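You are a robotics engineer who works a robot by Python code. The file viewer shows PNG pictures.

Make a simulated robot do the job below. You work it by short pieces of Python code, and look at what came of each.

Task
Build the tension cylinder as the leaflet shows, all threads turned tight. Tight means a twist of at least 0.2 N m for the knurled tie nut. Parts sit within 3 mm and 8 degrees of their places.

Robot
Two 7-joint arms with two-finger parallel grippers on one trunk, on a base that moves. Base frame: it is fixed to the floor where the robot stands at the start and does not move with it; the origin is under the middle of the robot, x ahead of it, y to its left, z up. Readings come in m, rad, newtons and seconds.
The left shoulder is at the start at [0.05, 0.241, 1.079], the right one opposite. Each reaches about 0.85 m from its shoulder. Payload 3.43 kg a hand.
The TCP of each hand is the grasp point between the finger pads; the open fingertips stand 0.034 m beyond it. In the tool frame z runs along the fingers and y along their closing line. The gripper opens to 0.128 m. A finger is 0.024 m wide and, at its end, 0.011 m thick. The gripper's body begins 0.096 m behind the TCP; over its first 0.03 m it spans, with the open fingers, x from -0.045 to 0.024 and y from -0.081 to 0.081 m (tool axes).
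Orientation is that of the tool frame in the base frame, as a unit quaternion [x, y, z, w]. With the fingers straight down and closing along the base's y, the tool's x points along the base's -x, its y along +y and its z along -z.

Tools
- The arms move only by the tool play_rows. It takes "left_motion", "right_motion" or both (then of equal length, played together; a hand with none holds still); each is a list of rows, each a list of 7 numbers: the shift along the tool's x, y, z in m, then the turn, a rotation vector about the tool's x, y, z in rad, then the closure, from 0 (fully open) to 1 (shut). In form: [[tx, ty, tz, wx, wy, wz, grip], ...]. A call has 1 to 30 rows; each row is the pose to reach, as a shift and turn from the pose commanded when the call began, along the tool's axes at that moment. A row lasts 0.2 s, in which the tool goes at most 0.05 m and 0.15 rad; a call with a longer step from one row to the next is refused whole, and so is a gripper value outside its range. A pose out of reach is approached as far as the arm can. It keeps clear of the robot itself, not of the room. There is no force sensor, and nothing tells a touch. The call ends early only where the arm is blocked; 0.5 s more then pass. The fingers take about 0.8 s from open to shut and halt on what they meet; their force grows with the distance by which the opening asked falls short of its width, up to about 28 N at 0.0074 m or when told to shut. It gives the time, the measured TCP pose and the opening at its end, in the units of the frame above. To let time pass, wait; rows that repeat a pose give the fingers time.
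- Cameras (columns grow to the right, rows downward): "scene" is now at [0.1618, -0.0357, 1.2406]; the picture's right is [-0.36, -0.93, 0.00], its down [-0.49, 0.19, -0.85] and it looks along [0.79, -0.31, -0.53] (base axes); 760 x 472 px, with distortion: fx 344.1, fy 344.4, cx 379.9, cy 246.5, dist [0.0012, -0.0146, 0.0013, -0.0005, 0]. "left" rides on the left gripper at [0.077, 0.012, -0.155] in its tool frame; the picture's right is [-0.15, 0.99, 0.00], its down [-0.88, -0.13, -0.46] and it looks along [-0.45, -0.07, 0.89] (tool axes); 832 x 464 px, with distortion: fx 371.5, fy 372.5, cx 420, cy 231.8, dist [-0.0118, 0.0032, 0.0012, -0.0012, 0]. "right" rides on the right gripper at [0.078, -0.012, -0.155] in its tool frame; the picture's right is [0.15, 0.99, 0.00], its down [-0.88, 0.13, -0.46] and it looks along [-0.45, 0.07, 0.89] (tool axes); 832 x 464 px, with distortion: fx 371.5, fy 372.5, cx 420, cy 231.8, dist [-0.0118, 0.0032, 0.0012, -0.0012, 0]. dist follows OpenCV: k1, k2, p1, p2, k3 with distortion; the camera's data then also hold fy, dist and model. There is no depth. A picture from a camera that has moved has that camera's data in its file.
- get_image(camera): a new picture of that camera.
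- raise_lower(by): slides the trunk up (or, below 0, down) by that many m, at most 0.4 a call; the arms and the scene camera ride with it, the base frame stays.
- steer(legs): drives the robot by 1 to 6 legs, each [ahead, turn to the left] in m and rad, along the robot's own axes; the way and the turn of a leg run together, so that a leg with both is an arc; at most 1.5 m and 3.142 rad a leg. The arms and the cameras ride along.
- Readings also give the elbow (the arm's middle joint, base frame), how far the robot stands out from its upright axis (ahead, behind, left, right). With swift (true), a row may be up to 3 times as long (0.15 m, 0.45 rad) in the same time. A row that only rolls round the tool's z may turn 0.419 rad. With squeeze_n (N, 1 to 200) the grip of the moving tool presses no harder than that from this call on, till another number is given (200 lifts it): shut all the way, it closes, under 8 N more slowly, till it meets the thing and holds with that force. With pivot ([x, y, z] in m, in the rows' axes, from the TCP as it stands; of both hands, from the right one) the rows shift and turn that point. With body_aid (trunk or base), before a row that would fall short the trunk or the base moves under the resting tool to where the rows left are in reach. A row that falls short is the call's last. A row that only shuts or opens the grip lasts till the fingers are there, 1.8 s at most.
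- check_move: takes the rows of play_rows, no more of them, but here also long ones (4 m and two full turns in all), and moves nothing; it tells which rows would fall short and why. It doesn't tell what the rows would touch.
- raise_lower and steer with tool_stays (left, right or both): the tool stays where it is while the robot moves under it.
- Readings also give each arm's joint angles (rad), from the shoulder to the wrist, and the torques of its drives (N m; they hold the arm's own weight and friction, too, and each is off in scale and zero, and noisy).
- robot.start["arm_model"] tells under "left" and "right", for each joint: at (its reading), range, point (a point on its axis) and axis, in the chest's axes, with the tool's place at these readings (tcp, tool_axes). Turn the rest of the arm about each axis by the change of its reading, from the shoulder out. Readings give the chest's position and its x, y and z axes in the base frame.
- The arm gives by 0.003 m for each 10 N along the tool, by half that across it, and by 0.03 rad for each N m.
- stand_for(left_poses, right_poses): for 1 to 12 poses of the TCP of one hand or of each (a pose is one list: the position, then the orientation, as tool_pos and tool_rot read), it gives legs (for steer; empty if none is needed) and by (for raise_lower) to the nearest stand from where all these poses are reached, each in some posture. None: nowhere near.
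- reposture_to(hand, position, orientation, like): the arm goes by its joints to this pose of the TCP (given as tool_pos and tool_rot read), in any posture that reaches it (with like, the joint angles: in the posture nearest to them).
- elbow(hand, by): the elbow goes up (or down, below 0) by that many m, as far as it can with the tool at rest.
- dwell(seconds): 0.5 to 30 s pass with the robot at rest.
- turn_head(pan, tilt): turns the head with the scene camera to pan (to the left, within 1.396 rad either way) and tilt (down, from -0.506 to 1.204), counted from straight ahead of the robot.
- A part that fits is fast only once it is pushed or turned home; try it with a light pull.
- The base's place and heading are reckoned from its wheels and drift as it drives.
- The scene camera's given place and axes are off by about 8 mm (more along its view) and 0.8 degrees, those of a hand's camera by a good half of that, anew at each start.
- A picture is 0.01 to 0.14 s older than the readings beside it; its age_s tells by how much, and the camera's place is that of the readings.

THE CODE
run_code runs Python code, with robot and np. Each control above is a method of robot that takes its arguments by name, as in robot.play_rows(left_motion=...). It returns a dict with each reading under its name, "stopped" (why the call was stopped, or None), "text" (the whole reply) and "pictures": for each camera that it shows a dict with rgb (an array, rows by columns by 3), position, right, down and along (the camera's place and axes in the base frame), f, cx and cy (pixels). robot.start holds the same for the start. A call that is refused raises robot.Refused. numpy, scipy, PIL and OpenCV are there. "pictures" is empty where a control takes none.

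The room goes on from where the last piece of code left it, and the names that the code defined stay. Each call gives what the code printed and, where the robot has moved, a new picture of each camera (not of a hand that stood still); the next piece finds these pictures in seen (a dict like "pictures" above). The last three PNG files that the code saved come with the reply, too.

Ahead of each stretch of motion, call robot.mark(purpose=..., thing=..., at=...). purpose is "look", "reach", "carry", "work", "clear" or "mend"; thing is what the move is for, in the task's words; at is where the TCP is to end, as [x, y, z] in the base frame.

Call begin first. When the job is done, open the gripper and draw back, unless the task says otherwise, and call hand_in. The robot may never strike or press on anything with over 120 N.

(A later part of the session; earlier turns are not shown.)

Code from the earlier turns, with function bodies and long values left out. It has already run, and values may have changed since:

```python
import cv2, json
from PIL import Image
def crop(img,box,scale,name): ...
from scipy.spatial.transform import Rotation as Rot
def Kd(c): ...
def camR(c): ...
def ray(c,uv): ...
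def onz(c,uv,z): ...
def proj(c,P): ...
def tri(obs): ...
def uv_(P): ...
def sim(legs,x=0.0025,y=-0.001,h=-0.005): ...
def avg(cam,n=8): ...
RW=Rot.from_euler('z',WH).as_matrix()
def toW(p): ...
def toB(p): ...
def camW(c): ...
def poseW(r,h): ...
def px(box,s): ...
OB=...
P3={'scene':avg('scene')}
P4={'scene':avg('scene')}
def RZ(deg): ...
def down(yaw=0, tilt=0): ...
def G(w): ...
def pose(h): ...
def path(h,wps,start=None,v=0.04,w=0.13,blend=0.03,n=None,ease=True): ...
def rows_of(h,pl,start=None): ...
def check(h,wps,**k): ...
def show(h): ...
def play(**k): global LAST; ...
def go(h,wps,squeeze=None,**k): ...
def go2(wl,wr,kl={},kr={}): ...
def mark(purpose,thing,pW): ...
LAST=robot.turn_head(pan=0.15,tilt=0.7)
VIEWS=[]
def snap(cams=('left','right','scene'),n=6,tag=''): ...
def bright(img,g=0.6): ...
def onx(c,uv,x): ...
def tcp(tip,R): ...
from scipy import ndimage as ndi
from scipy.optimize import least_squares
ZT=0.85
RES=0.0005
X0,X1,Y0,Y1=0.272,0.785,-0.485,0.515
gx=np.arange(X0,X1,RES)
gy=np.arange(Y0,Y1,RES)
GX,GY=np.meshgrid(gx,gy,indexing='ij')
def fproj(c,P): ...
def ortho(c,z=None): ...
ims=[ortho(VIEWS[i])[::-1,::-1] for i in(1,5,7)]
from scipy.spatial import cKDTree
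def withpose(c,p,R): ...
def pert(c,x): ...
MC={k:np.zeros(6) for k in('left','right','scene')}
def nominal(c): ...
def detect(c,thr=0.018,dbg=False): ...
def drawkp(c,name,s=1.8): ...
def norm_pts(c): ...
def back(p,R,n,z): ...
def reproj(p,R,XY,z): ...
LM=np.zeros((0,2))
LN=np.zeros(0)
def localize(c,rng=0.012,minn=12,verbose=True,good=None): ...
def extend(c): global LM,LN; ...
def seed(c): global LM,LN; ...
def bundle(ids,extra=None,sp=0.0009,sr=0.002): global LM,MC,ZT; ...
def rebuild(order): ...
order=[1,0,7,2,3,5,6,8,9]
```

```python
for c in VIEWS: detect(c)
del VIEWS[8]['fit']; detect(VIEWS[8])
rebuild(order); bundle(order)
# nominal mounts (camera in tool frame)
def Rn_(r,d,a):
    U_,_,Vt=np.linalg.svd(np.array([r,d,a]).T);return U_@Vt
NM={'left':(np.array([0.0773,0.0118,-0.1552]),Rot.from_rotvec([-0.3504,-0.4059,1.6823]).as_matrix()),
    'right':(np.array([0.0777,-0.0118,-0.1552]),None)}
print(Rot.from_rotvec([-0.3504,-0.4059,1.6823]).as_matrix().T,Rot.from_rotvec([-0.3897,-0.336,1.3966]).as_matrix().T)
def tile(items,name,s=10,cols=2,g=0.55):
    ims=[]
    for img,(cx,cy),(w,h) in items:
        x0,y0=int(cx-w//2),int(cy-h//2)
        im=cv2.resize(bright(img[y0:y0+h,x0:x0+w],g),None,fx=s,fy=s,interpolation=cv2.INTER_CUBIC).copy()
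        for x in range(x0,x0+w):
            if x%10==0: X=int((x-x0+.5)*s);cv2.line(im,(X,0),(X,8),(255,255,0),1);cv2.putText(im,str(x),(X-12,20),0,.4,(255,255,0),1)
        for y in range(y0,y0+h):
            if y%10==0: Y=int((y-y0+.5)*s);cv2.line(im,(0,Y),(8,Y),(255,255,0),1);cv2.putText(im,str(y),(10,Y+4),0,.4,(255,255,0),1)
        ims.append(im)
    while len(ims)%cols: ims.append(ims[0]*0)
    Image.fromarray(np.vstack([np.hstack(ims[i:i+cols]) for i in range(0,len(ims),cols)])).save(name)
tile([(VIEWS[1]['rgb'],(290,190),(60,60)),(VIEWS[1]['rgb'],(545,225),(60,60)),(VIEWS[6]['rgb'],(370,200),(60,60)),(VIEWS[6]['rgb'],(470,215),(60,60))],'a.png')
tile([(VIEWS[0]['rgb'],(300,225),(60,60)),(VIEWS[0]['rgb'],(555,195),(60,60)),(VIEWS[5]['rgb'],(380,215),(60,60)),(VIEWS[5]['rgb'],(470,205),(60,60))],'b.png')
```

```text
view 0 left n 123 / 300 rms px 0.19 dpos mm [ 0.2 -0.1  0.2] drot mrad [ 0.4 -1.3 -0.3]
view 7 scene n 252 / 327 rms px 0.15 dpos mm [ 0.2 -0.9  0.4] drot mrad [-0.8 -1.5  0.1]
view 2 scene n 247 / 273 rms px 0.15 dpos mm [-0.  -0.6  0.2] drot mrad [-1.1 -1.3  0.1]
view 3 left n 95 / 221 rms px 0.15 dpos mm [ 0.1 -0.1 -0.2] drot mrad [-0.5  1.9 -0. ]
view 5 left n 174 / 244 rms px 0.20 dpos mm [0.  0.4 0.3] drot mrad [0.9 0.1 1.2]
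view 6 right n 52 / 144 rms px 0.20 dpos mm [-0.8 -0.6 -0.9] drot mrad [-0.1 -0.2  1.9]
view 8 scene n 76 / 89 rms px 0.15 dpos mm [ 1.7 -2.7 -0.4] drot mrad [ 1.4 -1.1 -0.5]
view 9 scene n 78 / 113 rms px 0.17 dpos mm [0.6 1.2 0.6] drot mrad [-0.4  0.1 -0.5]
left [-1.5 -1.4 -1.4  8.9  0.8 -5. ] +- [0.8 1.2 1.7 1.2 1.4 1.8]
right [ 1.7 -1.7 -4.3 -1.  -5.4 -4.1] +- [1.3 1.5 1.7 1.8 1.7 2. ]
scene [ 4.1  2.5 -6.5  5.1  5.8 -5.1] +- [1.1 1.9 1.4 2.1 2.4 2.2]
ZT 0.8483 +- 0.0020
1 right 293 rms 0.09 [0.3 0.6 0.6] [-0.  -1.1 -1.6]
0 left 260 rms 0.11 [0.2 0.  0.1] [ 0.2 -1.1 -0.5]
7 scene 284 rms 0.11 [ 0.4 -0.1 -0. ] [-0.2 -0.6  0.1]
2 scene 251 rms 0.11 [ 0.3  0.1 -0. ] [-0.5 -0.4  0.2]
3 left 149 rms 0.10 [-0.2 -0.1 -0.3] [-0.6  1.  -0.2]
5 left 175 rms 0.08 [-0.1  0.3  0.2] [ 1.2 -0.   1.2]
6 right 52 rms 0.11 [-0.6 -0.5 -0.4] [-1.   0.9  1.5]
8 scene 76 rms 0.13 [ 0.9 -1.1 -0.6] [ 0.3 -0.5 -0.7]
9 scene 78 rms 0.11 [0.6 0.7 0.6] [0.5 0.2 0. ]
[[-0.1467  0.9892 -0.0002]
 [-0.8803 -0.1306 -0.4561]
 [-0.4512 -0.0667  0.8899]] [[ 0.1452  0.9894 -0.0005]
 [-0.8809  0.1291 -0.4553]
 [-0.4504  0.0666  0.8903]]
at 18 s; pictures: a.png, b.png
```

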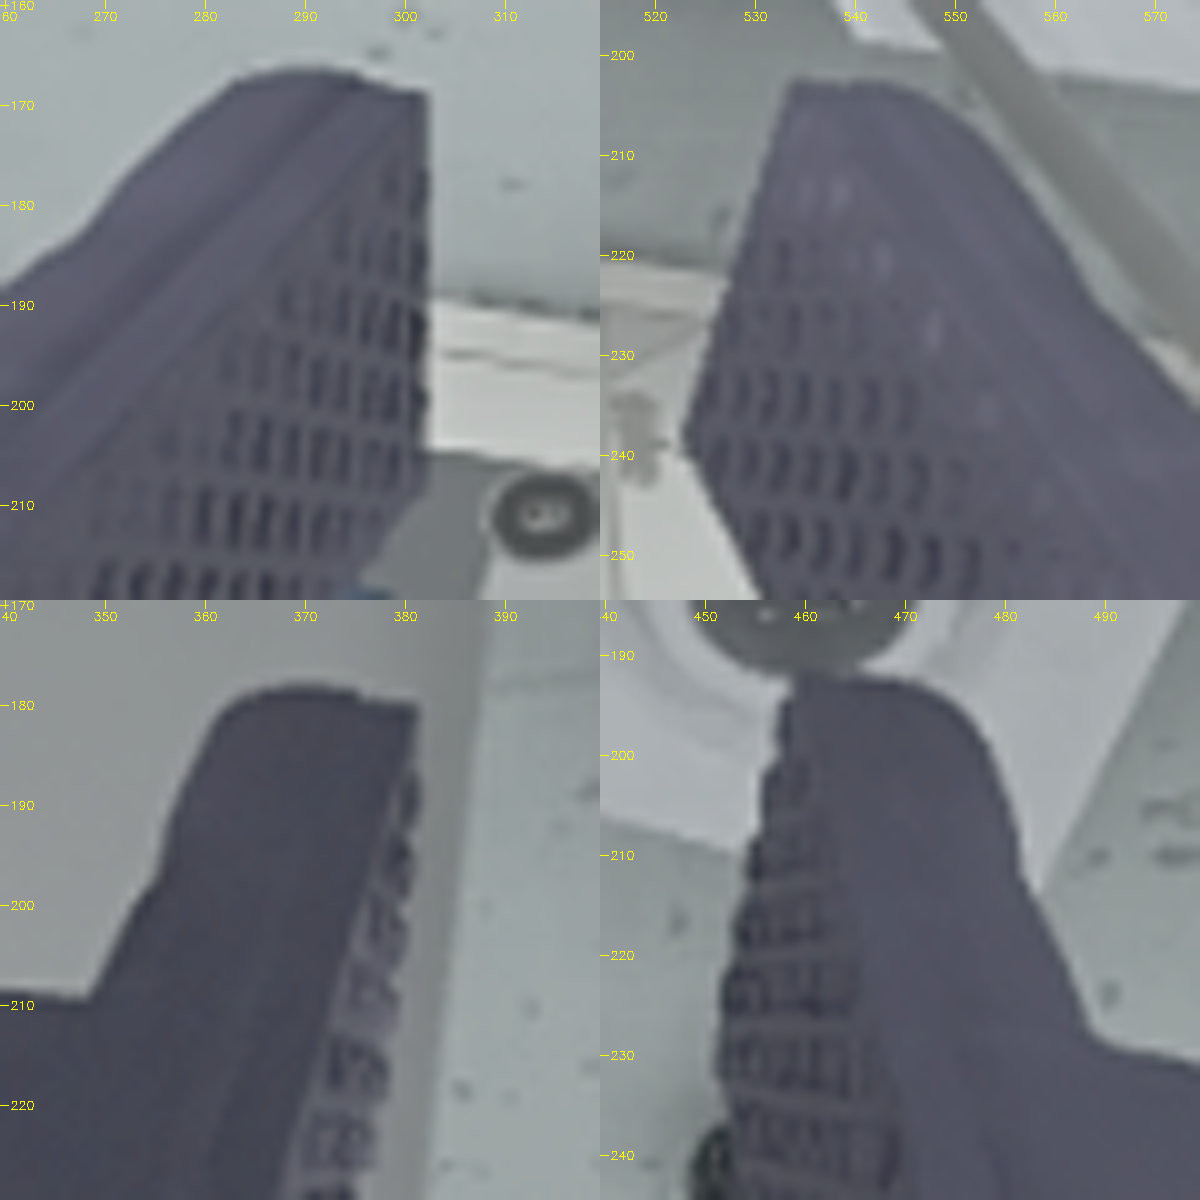

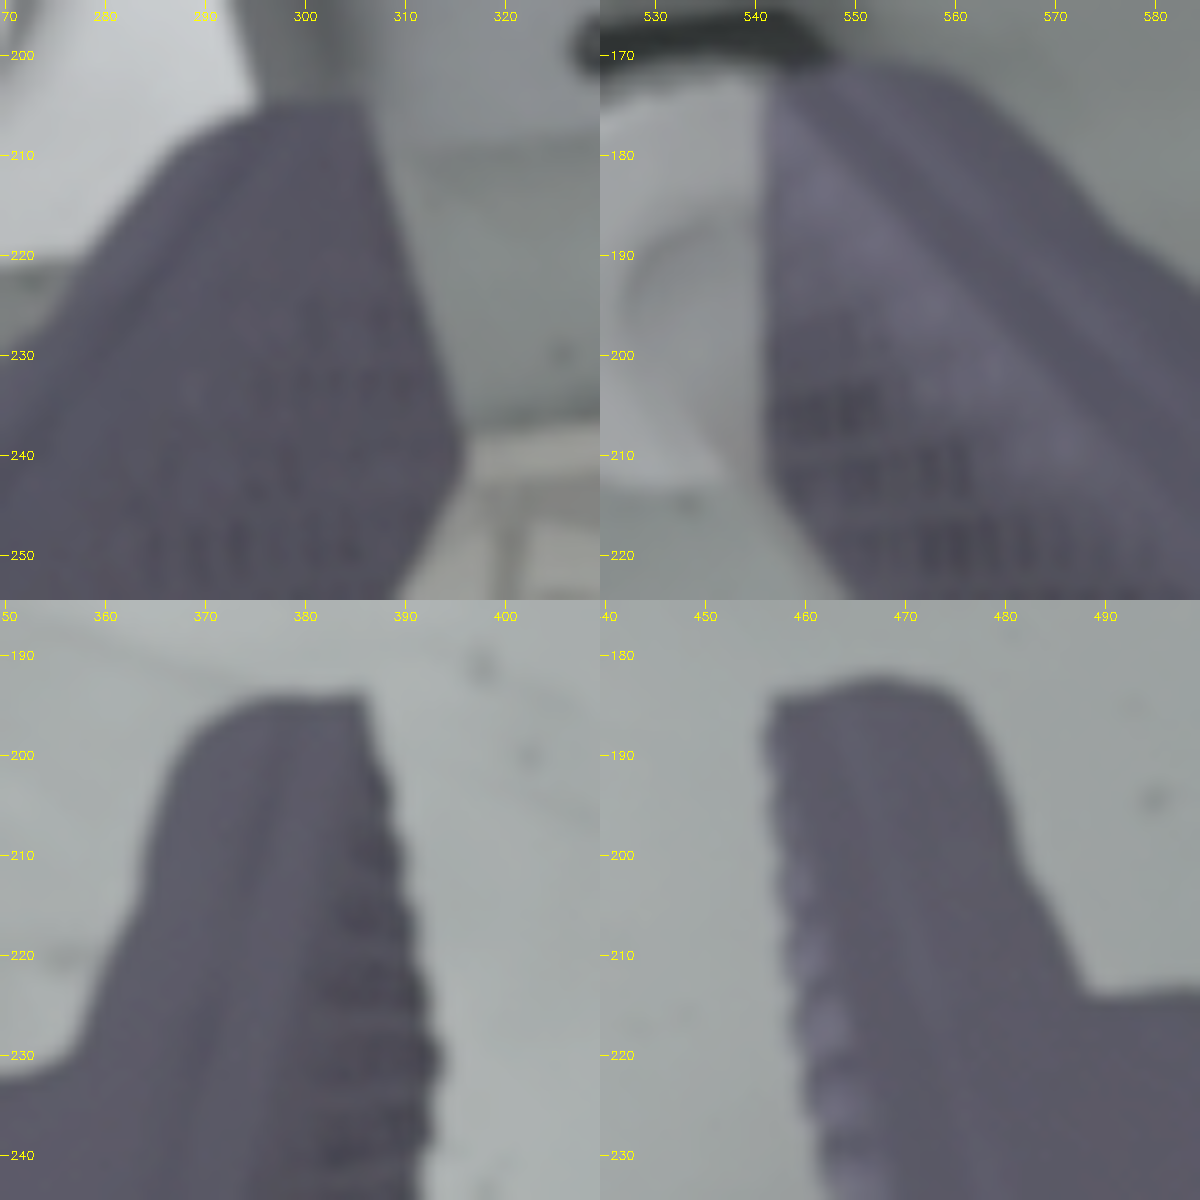

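```python
NM={'left':(np.array([0.0775,0.0116,-0.1551]),Rn_([-0.146,0.9893,0],[-0.8806,-0.130,-0.4557],[-0.4508,-0.0666,0.8901])),
    'right':(np.array([0.0775,-0.0116,-0.1551]),Rn_([0.146,0.9893,0],[-0.8806,0.130,-0.4557],[-0.4508,0.0666,0.8901]))}
def mount(h,m=None):
    m=MC[h] if m is None else m; p,R=NM[h]; return p+R@m[:3],R@Rot.from_rotvec(m[3:]).as_matrix()
def toolcam(h,m=None): return withpose(VIEWS[0],*mount(h,m))
def toolof(c):
    cf=c.get('fit') or nominal(c); pm,Rm=mount(c['cam']); R=camR(cf)@Rm.T; return cf['position']-R@pm,R
FO=[('right',1,-1,.1281,(302.3,168.8)),('right',-1,-1,.1281,(302.2,208.3)),('right',1,1,.1281,(533.6,202.5)),('right',-1,1,.1281,(522.6,238.6)),('right',1,-1,.0418,(381.2,180.0)),('right',1,1,.0418,(458.6,191.7)),
('left',1,-1,.128,(305.7,204.3)),('left',-1,-1,.128,(316.3,240.6)),('left',1,1,.128,(541.0,172.5)),('left',-1,1,.128,(541.0,212.0)),('left',1,-1,.0368,(386.2,193.6)),('left',1,1,.0368,(456.5,184.2))]
def fres(ml,mr,a,dl,zt):
    tc={'left':toolcam('left',ml),'right':toolcam('right',mr)}
    return np.concatenate([np.array(fproj(tc[h],np.array([sx*a,sy*(w/2+dl),zt]))[:2])-u for h,sx,sy,w,u in FO])
def f(x): return fres(np.r_[x[:3],MC['left'][3:]],np.r_[x[3:6],MC['right'][3:]],x[6],x[7],0.034)
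so=least_squares(f,np.r_[MC['left'][:3],MC['right'][:3],0.012,0],x_scale=1e-3);print(so.x*1e3,so.fun.round(1))
tile([(VIEWS[1]['rgb'],u,(40,30)) for u in[(160,338),(283,352),(563,383),(669,396)]]+[(VIEWS[0]['rgb'],u,(40,30)) for u in[(159,402),(271,391),(564,361),(692,348)]],'a.png',s=9,cols=4,g=0.4)
```

```text
[-2.4647 -1.3772 -3.4804  2.9155 -1.5359 -7.2661 11.6265  0.9006] [-0.1  0.4 -0.2 -0.3  0.  -0.1 -0.1 -0.3 -0.   0.4  0.3 -0.1 -0.1 -0.   0.3  0.3  0.1  0.1 -0.   0.2  0.  -0.3 -0.2 -0.3]
at 18 s; pictures: a.png
```

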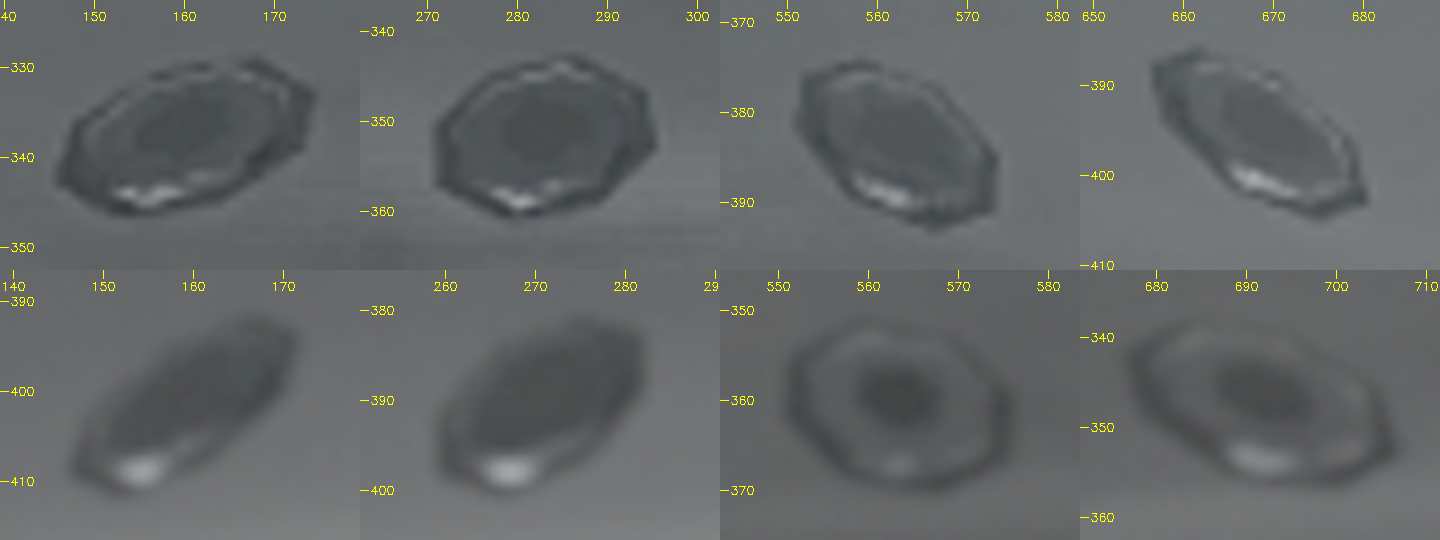

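```python
SO={'right':[(160.3,337.7),(283.0,351.7),(562.2,383.6),(668.5,395.5)],'left':[(159.2,401.6),(270.4,390.5),(563.6,360.6),(691.8,347.6)]}
def hres(y):
    ml,mr=y[:6],y[6:12];a,dl,xs,zs,y1,y2=y[12:]
    o=[fres(ml,mr,a,dl,0.034)/0.4]
    for h,m in(('left',ml),('right',mr)):
        tc=toolcam(h,m);P=np.array([[xs,yy,zs] for yy in(-y2,-y1,y1,y2)]);u,v,_=fproj(tc,P);o.append((np.c_[u,v]-SO[h]).ravel()/0.5)
    return np.concatenate(o)
y0=np.r_[so.x[:3],MC['left'][3:],so.x[3:6],MC['right'][3:],so.x[6:8],0.02,-0.105,0.028,0.05]
s2=least_squares(lambda y:np.r_[hres(y),(y[3:6]-y0[3:6])/.002,(y[9:12]-y0[9:12])/.002],y0,x_scale=1e-3);print(s2.x*1e3,s2.fun.round(1))
yl=s2.x;rl=hres(yl);Jl=np.stack([(hres(yl+1e-6*np.eye(18)[k])-rl)/1e-6 for k in range(18)],1)
Pn=np.eye(len(rl))-Jl[:,12:]@np.linalg.pinv(Jl[:,12:])
def extra(x): return Pn@(rl+Jl[:,:12]@(x[:12]-yl[:12]))
bundle(order,extra,sp=0.0006,sr=0.0015)
F=lambda i:VIEWS[i]['fit']
for n,o in OB.items():
    print(n,*tri([(F(k),u) for k,u in zip((1,2,0),o) if u is not None]))
tile([(VIEWS[5]['rgb'],(410,155),(50,50)),(VIEWS[3]['rgb'],(450,112),(50,50)),(VIEWS[1]['rgb'],(806,300),(50,50)),(VIEWS[8]['rgb'],(604,340),(50,50)),(VIEWS[6]['rgb'],(530,277),(50,50)),(VIEWS[5]['rgb'],(620,279),(50,50))],'a.png',s=10,cols=3,g=0.6)
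```

```text
[  -2.6769   -1.211    -3.7959    9.4733    1.5894   -5.7347    2.527    -1.7028   -6.9309   -1.5515   -3.8346   -5.3896   11.6263    0.9001   23.9144
 -105.7195   28.9252   52.681 ] [-0.3  0.5 -0.7 -0.9  0.7  0.3  0.2 -0.3  0.2  1.   1.2 -0.1  0.3 -0.5  1.2  0.3 -0.1  0.5 -0.3  0.5  0.5 -0.8 -0.4 -0.7 -0.6  0.5  0.4  0.4  0.1  0.2 -0.4
 -0.7 -0.   0.2 -0.3  0.4  0.  -0.3 -0.3 -0.6  0.3  0.4 -0.4 -0.3  0.8 -0.6]
left [-2.6 -1.2 -3.   9.6  1.3 -5.7] +- [0.2 0.2 0.5 0.8 0.8 0.7]
right [ 2.5 -1.7 -6.2 -1.6 -4.  -5.2] +- [0.2 0.2 0.5 1.  0.9 0.8]
scene [ 4.2  1.6 -7.7  5.2  4.9 -5.5] +- [0.7 0.8 0.8 1.6 1.7 1.6]
ZT 0.8501 +- 0.0006
1 right 293 rms 0.09 [0.5 0.1 0.2] [-0.7 -1.  -2.3]
0 left 260 rms 0.11 [0.1 0.7 0.1] [ 0.3 -1.5 -0.5]
7 scene 284 rms 0.11 [ 0.1 -0.1 -0. ] [-0.2 -0.5  0.3]
2 scene 251 rms 0.11 [ 0.2 -0.  -0. ] [-0.4 -0.3  0.3]
3 left 149 rms 0.10 [-0.4  0.6 -0.2] [-0.3  1.  -0.3]
5 left 175 rms 0.08 [-0.3 -0.7  0.5] [0.4 0.1 1.1]
6 right 52 rms 0.11 [-0.1 -0.5 -0.5] [-1.6  0.3  0.5]
8 scene 76 rms 0.13 [ 0.3 -0.7 -0.3] [ 0.2 -0.2 -0.6]
9 scene 78 rms 0.12 [0.4 0.2 0.4] [ 0.5 -0.   0. ]
boltFR [ 0.3843 -0.0598  0.8627] [array([ 0.1, -0. ]), array([0.1, 0.1]), array([0. , 0.1])]
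boltBR [ 0.4499 -0.0602  0.8627] [array([ 0.1, -0.1]), array([0. , 0.1]), array([0. , 0.3])]
boltFL [0.3848 0.0858 0.8629] [array([ 0.2, -0. ]), array([0.1, 0.2]), array([0. , 0.3])]
boltBL [0.4507 0.0855 0.8627] [array([0.1, 0. ]), array([0.1, 0.1]), array([0., 0.])]
studR [ 0.4174 -0.05    0.8672] [array([0.3, 0.3]), array([0.2, 0.4]), array([-0.1,  0.2])]
studL [0.4177 0.0754 0.8675] [array([0.3, 0.2]), array([0. , 0.5]), array([-0.1,  0.3])]
boss [0.4173 0.0129 0.8948] [array([-0.1, -0.2]), array([-0.2,  0. ]), array([-0.1,  0.3])]
topFR [ 0.3851 -0.0189  1.009 ] [array([-0.3,  0.2]), array([-0.3,  0.1]), array([-0.4, -0.1])]
topFL [0.3854 0.0446 1.0089] [array([-0.3,  0.4]), array([-0.2, -0. ]), array([-0.3, -0.4])]
topBL [0.4489 0.0445 1.0087] [array([-0. , -0.1]), array([-0., -0.])]
topBR [ 0.449  -0.0192  1.0094] [array([ 0.1, -0.3]), array([ 0.3, -0.4])]
footFR [ 0.3855 -0.0191  0.8844] [array([0., 0.]), array([ 0.1, -0.2]), array([ 0.1, -0.2])]
footFL [0.3856 0.0449 0.8846] [array([ 0., -0.]), array([ 0.1, -0. ]), array([0., 0.])]
footBL [0.4496 0.0447 0.8848] [array([-0., -0.]), array([-0., -0.])]
footBR [ 0.4495 -0.0195  0.8844] [array([ 0., -0.]), array([0., 0.])]
plateFR [ 0.3736 -0.0713  0.8577] [array([-0.1,  0.5]), array([-0. ,  0.1]), array([-0.2, -0.4])]
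plateFL [0.3738 0.0968 0.8586] [array([ 0.1, -0.1]), array([ 0.1, -0. ]), array([0.1, 0.1])]
leafBL [0.5014 0.1075 0.8554] [array([-0.1,  0.1]), array([ 0. , -0.3]), array([ 0. , -0.5])]
at 18 s; pictures: a.png
```

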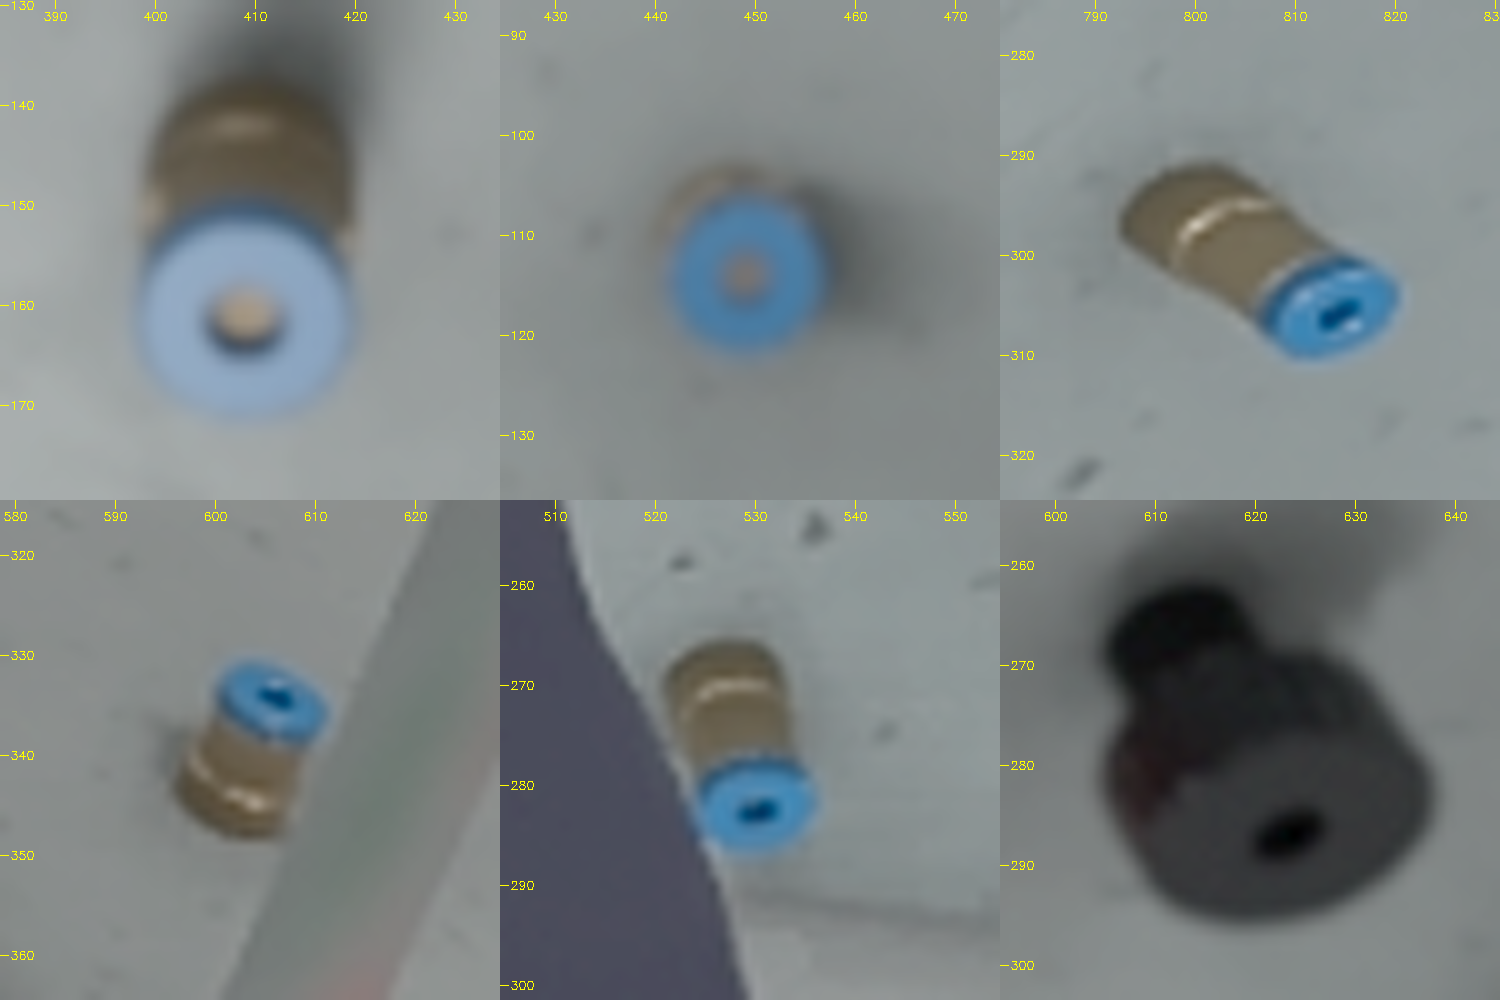

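```python
X,e=tri([(F(5),(409.0,161.4)),(F(3),(449.0,114.0)),(F(1),(814.4,305.8)),(F(8),(606.0,334.2))]);print(X,e)
FIT1=X.copy(); FIT2=onz(F(6),(530.2,282.6),X[2]);print(FIT2)
def circ(cen,r,R=np.eye(3),n=72):
    t=np.linspace(0,2*np.pi,n+1);return np.array(cen)+np.c_[r*np.cos(t),r*np.sin(t),0*t]@R.T
def cyl(xy,spec,R=np.eye(3)): 
    return [circ(np.r_[xy[:2],0]+[0,0,z],r) for r,z in spec]
def ov(items,name,s=8,cols=3,g=0.6,size=(60,60)):
    ims=[]
    for it in items:
        c,cen,curves=it[:3];w,h=size;cf=c.get('fit') or (nominal(c) if 'cam' in c else c)
        if len(it)>3: cf=it[3]
        u=np.array(cen,float) if len(cen)==2 else proj(cf,cen)
        x0,y0=int(round(u[0]-w/2)),int(round(u[1]-h/2))
        pad=cv2.copyMakeBorder(c['rgb'],400,400,400,400,cv2.BORDER_CONSTANT,value=0)
        im=cv2.resize(bright(pad[y0+400:y0+h+400,x0+400:x0+w+400],g),None,fx=s,fy=s,interpolation=cv2.INTER_CUBIC).copy()
        colors=[(255,255,0),(0,255,255),(255,0,255),(0,255,0),(255,80,0)]
        for k,cv in enumerate(curves):
            q=(proj(cf,np.array(cv).reshape(-1,3))-[x0,y0]+.5)*s-.5
            if len(q)==1: cv2.drawMarker(im,tuple(int(round(t)) for t in q[0]),colors[k%5],cv2.MARKER_CROSS,9,1)
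            elif len(q)>20:
                for t in q[::2]: cv2.circle(im,tuple(int(round(x*16)) for x in t),14,colors[k%5],-1,cv2.LINE_AA,4)
            else: cv2.polylines(im,[np.round(q*16).astype(np.int32)],False,colors[k%5],1,cv2.LINE_AA,4)
        st=10 if s>=5 else 20
        for x in range(x0,x0+w):
            if x%st==0: X=int((x-x0+.5)*s);cv2.line(im,(X,0),(X,8),(255,255,0),1);cv2.putText(im,str(x),(X-12,20),0,.4,(255,255,0),1)
        for y in range(y0,y0+h):
            if y%st==0: Y=int((y-y0+.5)*s);cv2.line(im,(0,Y),(8,Y),(255,255,0),1);cv2.putText(im,str(y),(10,Y+4),0,.4,(255,255,0),1)
        ims.append(im)
    cols=min(cols,len(ims))
    while len(ims)%cols: ims.append(ims[0]*0)
    Image.fromarray(np.vstack([np.hstack(ims[i:i+cols]) for i in range(0,len(ims),cols)])).save(name)
sp=[(0.0078,.8501),(0.0078,.858),(0.007,X[2])]
ov([(VIEWS[i],FIT1-[0,0,.012],cyl(FIT1,sp)) for i in(5,3,1,8)]+[(VIEWS[6],FIT2-[0,0,.012],cyl(FIT2,sp))]+[(VIEWS[2],(0.4177,0.0754,.863),cyl((0.4177,0.0754),[(.0027,.858),(.0027,.866)]))],'a.png',s=12,size=(42,42))
for i in (5,6): 
    p,R=toolof(VIEWS[i]);p2,R2=VIEWS[i]['tool'];print((p-p2)*1e3,Rot.from_matrix(R@R2.T).as_rotvec()*1e3)
```

```text
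[0.5529 0.3855 0.8734] [array([-0.2,  0.2]), array([0. , 0.1]), array([-0.2,  0.1]), array([-0.2, -0.1])]
[ 0.7517 -0.3014  0.8734]
[ 0.1956 -0.6769  0.3323] [ 0.9391 -0.2465 -0.178 ]
[-0.594   0.0896  0.3935] [-1.0295  0.777  -0.1471]
at 18 s; pictures: a.png
```

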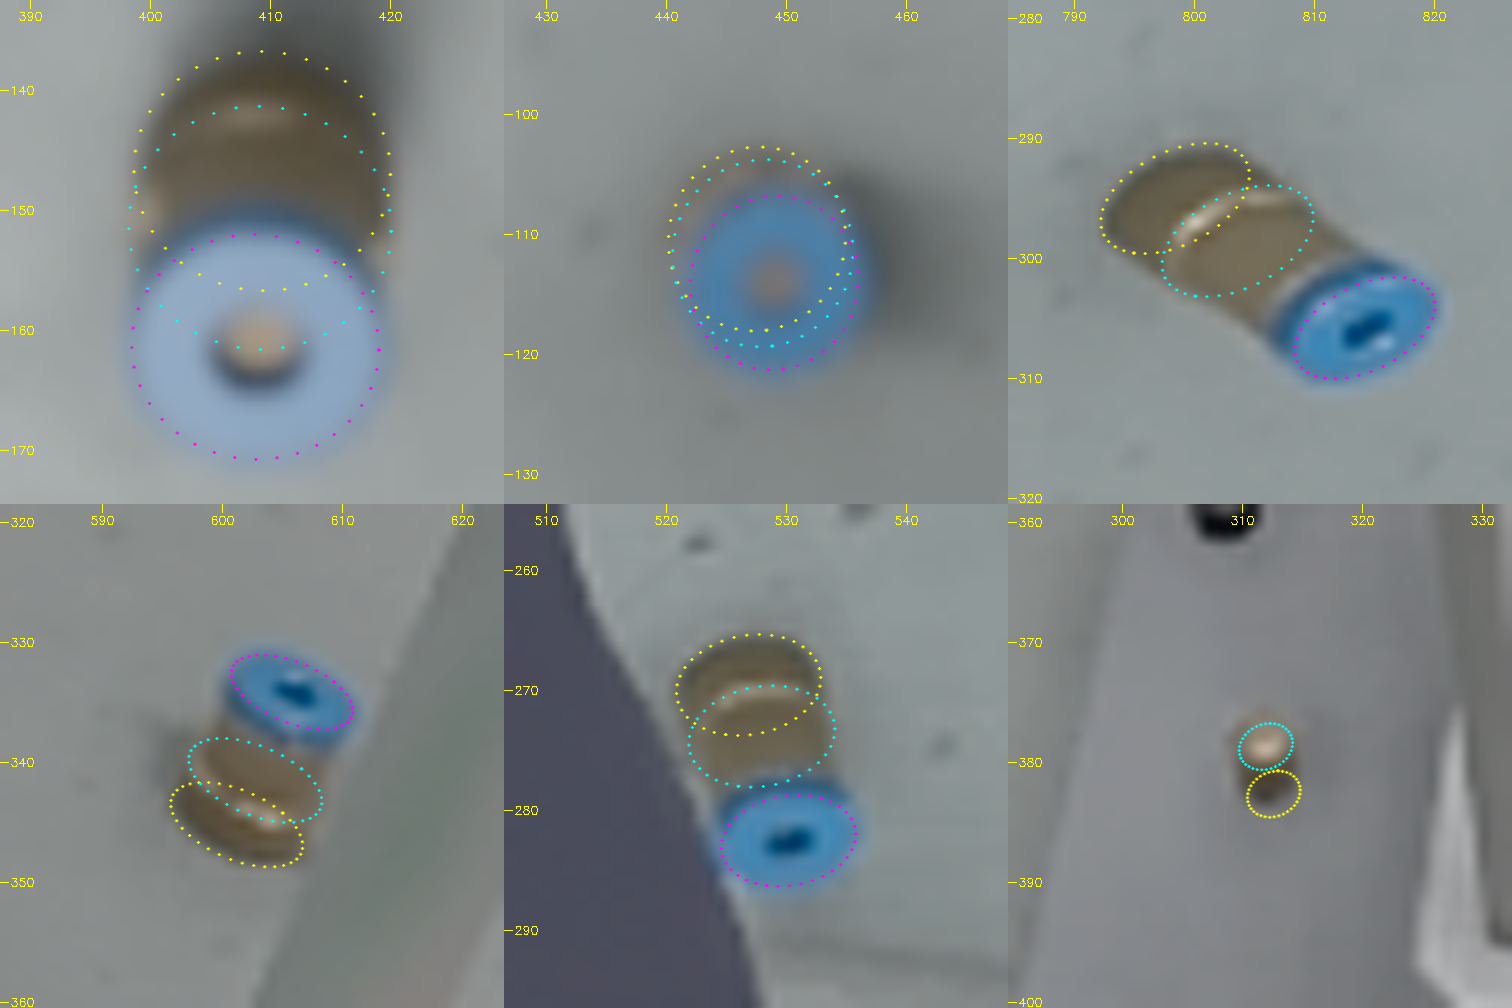

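```python
def box(x,y,z):
    c=np.array([[x[0],y[0],z[0]],[x[1],y[0],z[0]],[x[1],y[1],z[0]],[x[0],y[1],z[0]],[x[0],y[0],z[1]],[x[1],y[0],z[1]],[x[1],y[1],z[1]],[x[0],y[1],z[1]]])
    return c[[0,1,2,3,0,4,5,1,5,6,2,6,7,3,7,4]]
def handcurves(p,R,w,sy):
    L=[box((-.023,.024),(-.066,.066),(-.116,-.096)),box((-.025,.025),(-.069,.069),(-.15,-.116)),box((-.045,-.024),(-.018,.018),(-.145,-.098)),
       circ((0,0,-.17),.04),circ((0,0,-.236),.04,Rot.from_euler('x',90,degrees=True).as_matrix()),box((.065,.105),(sy*.012-.015,sy*.012+.015),(-.19,-.148)),
       box((-.012,.012),(w/2,w/2+.011),(0,.034)),box((-.012,.012),(-w/2-.017,-w/2),(-.096,0))]
    return [l@R.T+p for l in L]
p,R=toolof(VIEWS[5])
ov([(VIEWS[7],(110,115),handcurves(p,R,0.0368,1))],'a.png',s=5,size=(220,240),g=.7)
p,R=toolof(VIEWS[1])
ov([(VIEWS[2],(615,130),handcurves(p,R,0.128,-1))],'b.png',s=4,size=(290,270),g=.7)
B,e=tri([(F(1),(396,151.5)),(F(2),(537.5,345.5)),(F(0),(44,229)),(F(9),(135,397))]);print('barrel',B,e)
ov([(VIEWS[i],B-[0,0,.03],cyl(B,[(.0275,B[2]),(.0235,B[2]),(.0275,.8501)])) for i in(1,2,0,9)],'c.png',s=6,size=(110,110),cols=2)
print('TL',tri([(F(3),(22,423)),(F(2),(299,121.5)),(F(7),(362.3,72.5))]),'TR',onz(F(2),(599,124),1.113))
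def ony(c,uv,y):
    v=ray(c,uv); o=np.array(c['position'],float); return o+v*((y-o[1])/v[...,1])
a=px((0,90),4)
pf=onz(F(3),a(703,672),.853);print('prop foot',pf,'edge',ony(F(3),a(352,800),pf[1]))
b=px((400,110),5)
pf=onz(F(6),b(1018,646),.853);print('prop foot R',pf,'edge',ony(F(6),b(1120,733),pf[1]),'floor',onz(F(6),b(677,629),.853),onz(F(6),(610,74),.855))
print('table back',onz(F(6),(380,271),ZT),onz(F(6),b(1130,975),ZT),onz(F(3),(70,337),ZT),onz(F(3),(440,297),ZT),onz(F(5),(700,200),ZT))
```

```text
barrel [ 0.4181 -0.1852  0.9288] [array([-0.5, -0.1]), array([-1.2, -0.3]), array([-1. ,  0.1]), array([0.5, 0.2])]
TL (array([0.6515, 0.1062, 1.1142]), [array([ 0.2, -0.3]), array([-0.3, -0.5]), array([0.2, 0.4])]) TR [ 0.6562 -0.3168  1.113 ]
prop foot [0.6823 0.0238 0.853 ] edge [0.6483 0.0238 0.9693]
prop foot R [ 0.6817 -0.2297  0.853 ] edge [ 0.6673 -0.2297  0.8993] floor [ 0.6914 -0.3122  0.853 ] [ 0.5    -0.3101  0.855 ]
table back [ 0.7907 -0.4939  0.8501] [ 0.7923 -0.1425  0.8501] [ 0.7888 -0.1887  0.8501] [0.7913 0.3495 0.8501] [0.7895 0.3426 0.8501]
at 18 s; pictures: a.png, b.png, c.png
```

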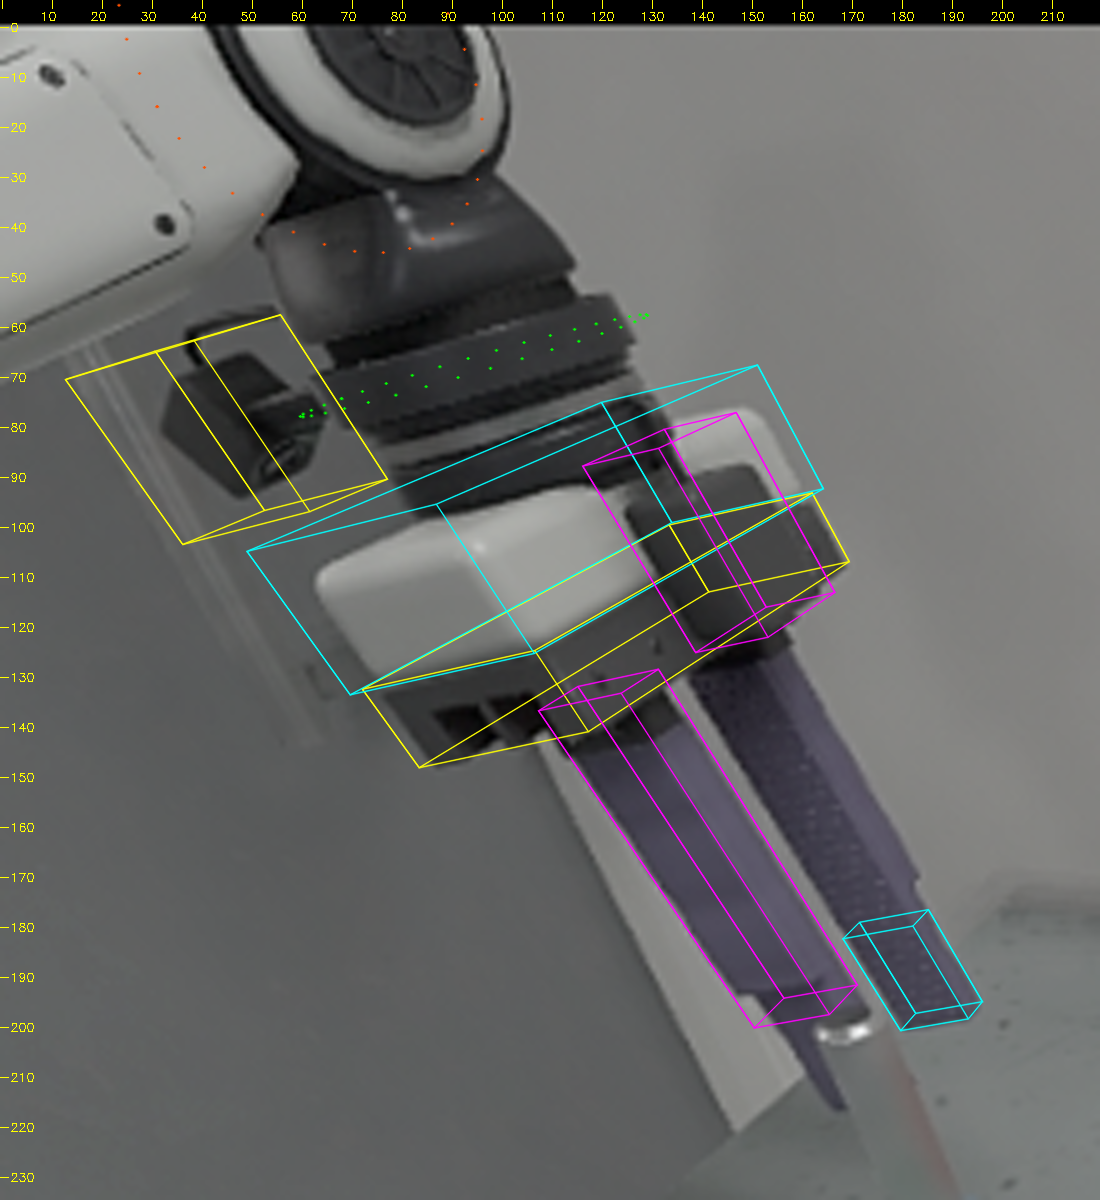

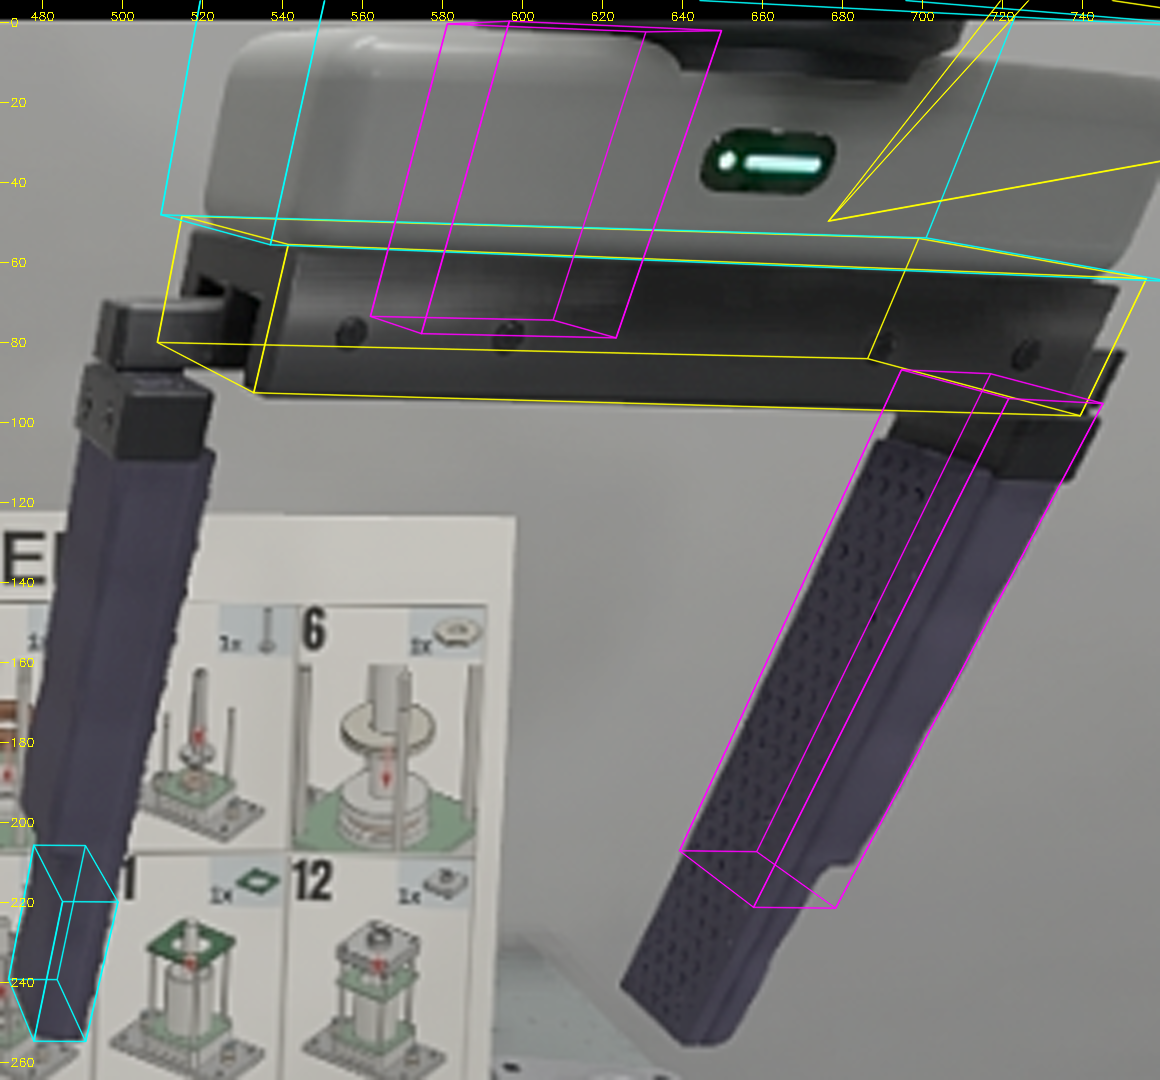

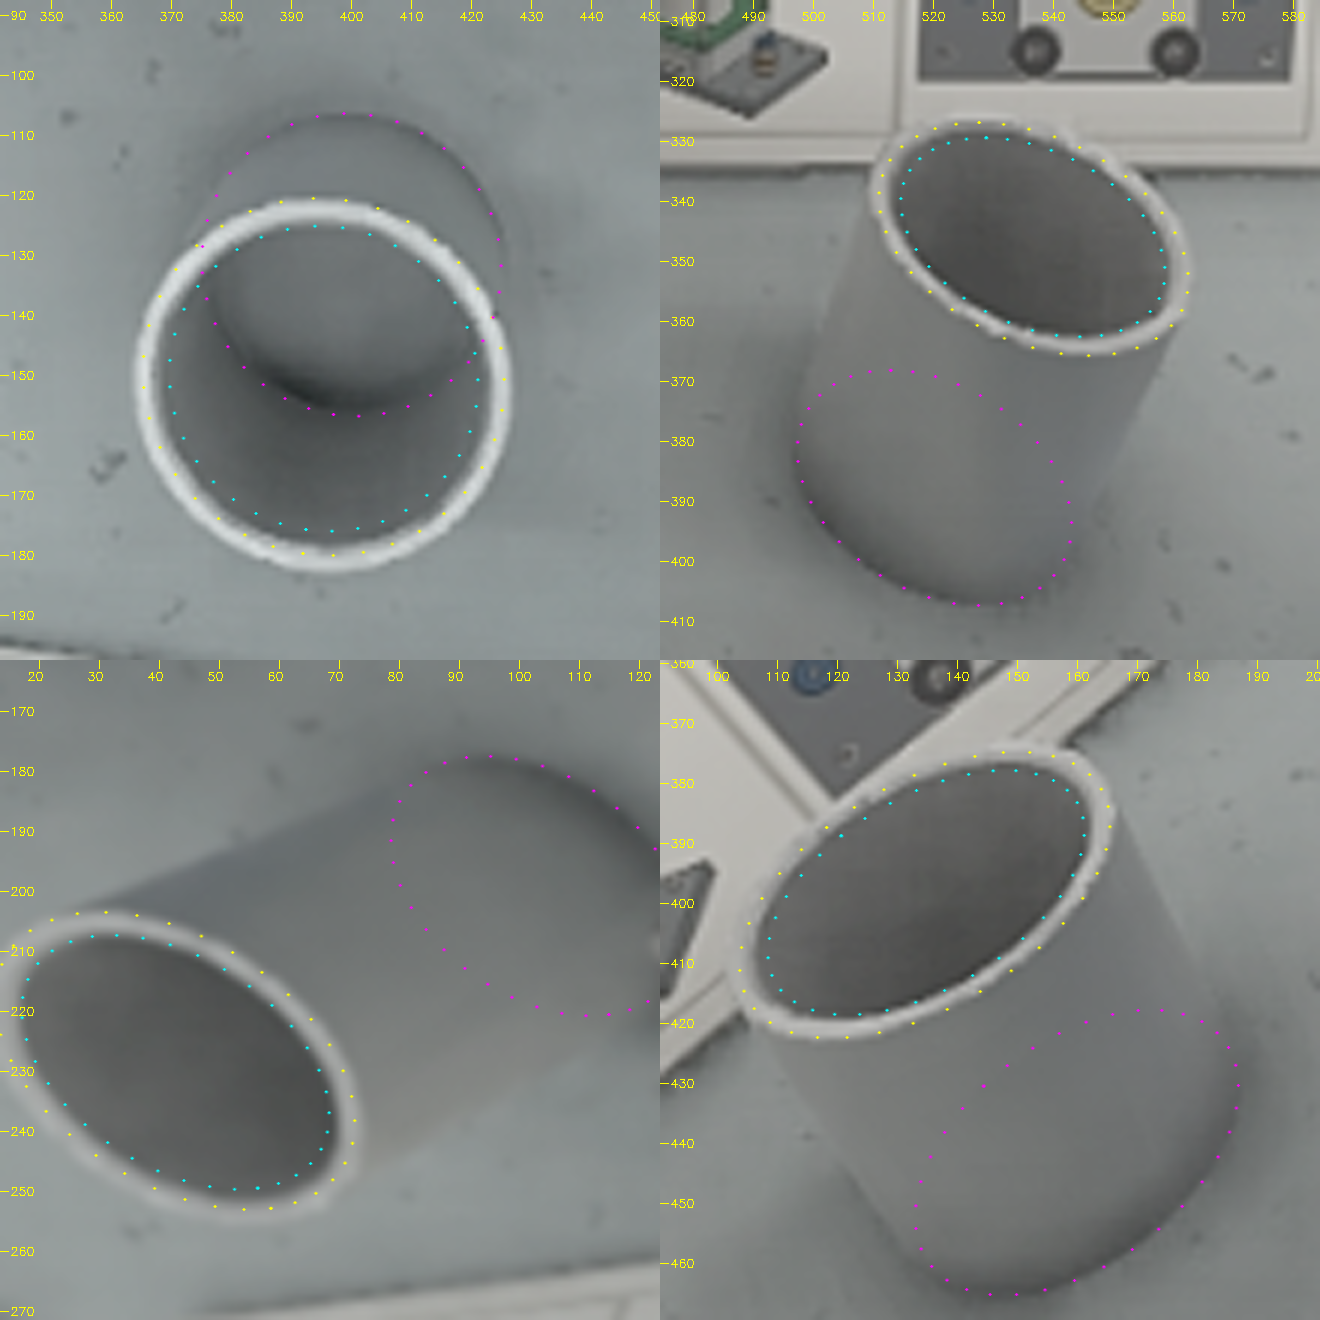

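```python
AC=np.array([0.4174,0.0128]); AYAW=-0.2
RA=RZ(AYAW)
def A(x,y,z): return np.r_[AC,0]+RA@np.array([x,y,z])
def boxpts(x,y,z,s=0.004):
    ax=[np.linspace(a,b,max(2,int(np.ceil(abs(b-a)/s))+1)) for a,b in(x,y,z)]
    P=np.stack(np.meshgrid(*ax,indexing='ij'),-1);m=np.zeros(P.shape[:3],bool);m[[0,-1]]=1;m[:,[0,-1]]=1;m[:,:,[0,-1]]=1;return P[m]
def handpts(h,w):
    sy=0.012 if h=='left' else -0.012
    d={'tip':np.vstack([boxpts((-.012,.012),(s*w/2,s*(w/2+.011)),(-.007,.034),.002) for s in(1,-1)]),
       'finger':np.vstack([boxpts((-.012,.012),(s*w/2,s*(w/2+.017)),(-.106,-.007),.003) for s in(1,-1)]),
       'body':boxpts((-.024,.024),(-.066,.066),(-.143,-.096)),'bump':boxpts((-.045,-.024),(-.021,.021),(-.14,-.096)),
       'flange':np.vstack([circ((0,0,z),.038,n=36) for z in np.arange(-.21,-.14,.005)]),
       'cam':boxpts((.04,.099),(sy-.016,sy+.016),(-.187,-.147))}
    t=np.random.RandomState(0).randn(300,3);d['wrist']=t/np.linalg.norm(t,axis=1)[:,None]*.047+[0,0,-.236]
    return d
def sbox(cen,half,R=np.eye(3)):
    def f(P):
        q=np.abs((P-cen)@R)-half;return np.linalg.norm(np.maximum(q,0),axis=1)+np.minimum(q.max(1),0)
    return f
def scyl(xy,r,z0,z1):
    def f(P):
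        q=np.c_[np.linalg.norm(P[:,:2]-xy[:2],axis=1)-r,np.abs(P[:,2]-(z0+z1)/2)-(z1-z0)/2];return np.linalg.norm(np.maximum(q,0),axis=1)+np.minimum(q.max(1),0)
    return f
ca=np.arctan2(0.6535-0.5,1.114-0.855);Rc=Rot.from_euler('y',ca).as_matrix()
def sprop(P):
    h=P[:,2]-0.853
    q=np.c_[(P[:,0]-(0.682-0.293*h))*0.96,((0.5+0.59*h)-P[:,0])*0.86,P[:,1]-0.024,-0.23-P[:,1],h-0.21]
    return np.where(q.max(1)>0,np.maximum(q.max(1),np.hypot(np.maximum(q[:,[0,1,4]].max(1),0),np.maximum(q[:,2:4].max(1),0))),q.max(1))
OBS={'table':sbox([0.526,0.013,0.83],[0.266,0.505,0.0201]),'wall':lambda P:0.793-P[:,0],
 'card':sbox([0.5785,-0.103,0.9835],[0.003,0.2115,0.152],Rc),'prop':sprop,
 'plate':sbox(A(0,0,.854),[.044,.0845,.004],RA),'block':sbox(A(0,0,.871),[.041,.041,.0135],RA),
 'barrel':scyl(np.array([.418,-.1855]),.028,.85,.93),'rod':scyl(np.array([.474,.322]),.008,.85,1.003),'rodbase':scyl(np.array([.474,.322]),.028,.85,.878),
 'tray':sbox([0.643,0.223,0.8625],[0.047,0.071,0.0135],RZ(-6)),'cap':sbox([0.603,-0.425,0.872],[.043,.043,.022]),'nutB':scyl(np.array([.695,-.39]),.013,.85,.885),
 'bush':scyl(np.array([.5,-.365]),.016,.85,.872)}
for i,(sx,sy) in enumerate([(-1,-1),(-1,1),(1,1),(1,-1)]):
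    OBS['tie%d'%i]=scyl(A(.032*sx,.032*sy,0),.003,.88,1.009);OBS['bolt%d'%i]=scyl(A(.033*sx,.073*sy,0),.0045,.85,.863)
def clear(h,p,R,w,skip=(),top=4,txt=True):
    out=[]
    for n,P in handpts(h,w).items():
        Q=P@R.T+p
        for o,f in OBS.items():
            if o not in skip: out.append((float(f(Q).min()),n,o))
    out.sort()
    return ' '.join('%s/%s %.0f'%(n,o,d*1e3) for d,n,o in out[:top]) if txt else out
AM=robot.start['arm_model']
def chestW(r=None):
    r=r or LAST; return toW(r['chest position']),RW.T@np.array(r['chest axes']).T
def fk(h,q,ch=None):
    m=AM[h];T=np.eye(4);pts=[]
    for i in range(7):
        pt=np.array(m['point'][i]);ax=np.array(m['axis'][i]);ax=ax/np.linalg.norm(ax)
        pts.append(T[:3,:3]@pt+T[:3,3]);Ri=Rot.from_rotvec(ax*(q[i]-m['at'][i])).as_matrix()
        Ti=np.eye(4);Ti[:3,:3]=Ri;Ti[:3,3]=pt-Ri@pt;T=T@Ti
    cp,cR=ch or chestW()
    return cR@(T[:3,:3]@np.array(m['tcp'])+T[:3,3])+cp,cR@T[:3,:3]@np.array(m['tool_axes']).T,np.array(pts)@cR.T+cp
for h in('left','right'):
    p,R,pts=fk(h,LAST[h+'_joint angles']);print(h,(p-pose(h)[0])*1e3,pts[3],toW(LAST[h+'_elbow']),pts[1])
def slant(az,th): return down(az-180,th)   # camera on the upper side, fingers point along az
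def hold(R,pt,off):  # TCP such that the tool point off lies at pt
    return np.array(pt,float)-R@np.array(off,float)
sh=fk('right',LAST['right_joint angles'])[2][1]
for az,th in[(40,45),(45,42),(38,42),(45,45),(50,45),(40,40)]:
    R=slant(az,th);p=hold(R,FIT2-[0,0,.0125],(-0.003,0,0.024))
    print(az,th,'reach %.3f'%np.linalg.norm(p-.236*R[:,2]-sh),clear('right',p,R,.032,top=5))
    for az2 in(60,70,90):
        R=slant(az2,th);p=hold(R,A(0,-.0627,.858+.011),(-0.003,0,0.024));print('     place',az2,clear('right',p,R,.024,top=6))
```

```text
left [-0.6345  0.5334 -1.6244] [0.2631 0.4552 1.1411] [0.2636 0.4528 1.1423] [0.0478 0.2403 1.0778]
right [-0.7613 -0.985  -1.5162] [ 0.2212 -0.4861  1.161 ] [ 0.2237 -0.487   1.1633] [ 0.0481 -0.242   1.0778]
40 45 reach 0.592 tip/table -3 tip/wall 10 finger/table 26 bump/cap 29 finger/wall 29
     place 60 tip/block -5 tip/plate -2 tip/table 5 tip/bolt3 6 body/barrel 9 tip/bolt0 10
     place 70 tip/block -3 tip/plate -2 bump/barrel -1 tip/table 5 tip/bolt3 7 tip/bolt0 8
     place 90 bump/barrel -6 tip/plate -2 tip/block 4 tip/table 5 tip/bolt3 6 tip/bolt0 6
45 42 reach 0.610 tip/table -3 tip/wall 10 finger/wall 25 finger/table 28 bump/cap 35
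     place 60 tip/block -5 tip/plate -2 tip/table 5 tip/bolt3 6 tip/bolt0 11 body/barrel 14
     place 70 tip/block -3 tip/plate -2 bump/barrel 2 tip/table 5 tip/bolt3 7 tip/bolt0 8
     place 90 tip/plate -2 bump/barrel 0 tip/block 4 tip/table 5 tip/bolt3 6 tip/bolt0 6
38 42 reach 0.592 tip/table -3 tip/wall 11 finger/table 28 finger/wall 29 body/card 34
     place 60 tip/block -5 tip/plate -2 tip/table 5 tip/bolt3 6 tip/bolt0 11 body/barrel 14
     place 70 tip/block -3 tip/plate -2 bump/barrel 2 tip/table 5 tip/bolt3 7 tip/bolt0 8
     place 90 tip/plate -2 bump/barrel 0 tip/block 4 tip/table 5 tip/bolt3 6 tip/bolt0 6
45 45 reach 0.606 tip/table -3 tip/wall 10 finger/wall 26 finger/table 26 bump/cap 28
     place 60 tip/block -5 tip/plate -2 tip/table 5 tip/bolt3 6 body/barrel 9 tip/bolt0 10
     place 70 tip/block -3 tip/plate -2 bump/barrel -1 tip/table 5 tip/bolt3 7 tip/bolt0 8
     place 90 bump/barrel -6 tip/plate -2 tip/block 4 tip/table 5 tip/bolt3 6 tip/bolt0 6
50 45 reach 0.620 tip/table -3 tip/wall 9 finger/wall 23 finger/table 26 bump/cap 28
     place 60 tip/block -5 tip/plate -2 tip/table 5 tip/bolt3 6 body/barrel 9 tip/bolt0 10
     place 70 tip/block -3 tip/plate -2 bump/barrel -1 tip/table 5 tip/bolt3 7 tip/bolt0 8
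     place 90 bump/barrel -6 tip/plate -2 tip/block 4 tip/table 5 tip/bolt3 6 tip/bolt0 6
40 40 reach 0.601 tip/table -3 tip/wall 10 finger/wall 27 finger/table 29 body/card 36
     place 60 tip/block -5 tip/plate -2 tip/table 5 tip/bolt3 6 tip/bolt0 11 tip/tie0 17
     place 70 tip/block -3 tip/plate -2 bump/barrel 5 tip/table 5 tip/bolt3 7 tip/bolt0 8
     place 90 tip/plate -2 tip/block 4 bump/barrel 4 tip/table 5 tip/bolt3 6 tip/bolt0 6
at 18 s; pictures: none, as the robot has not moved
```

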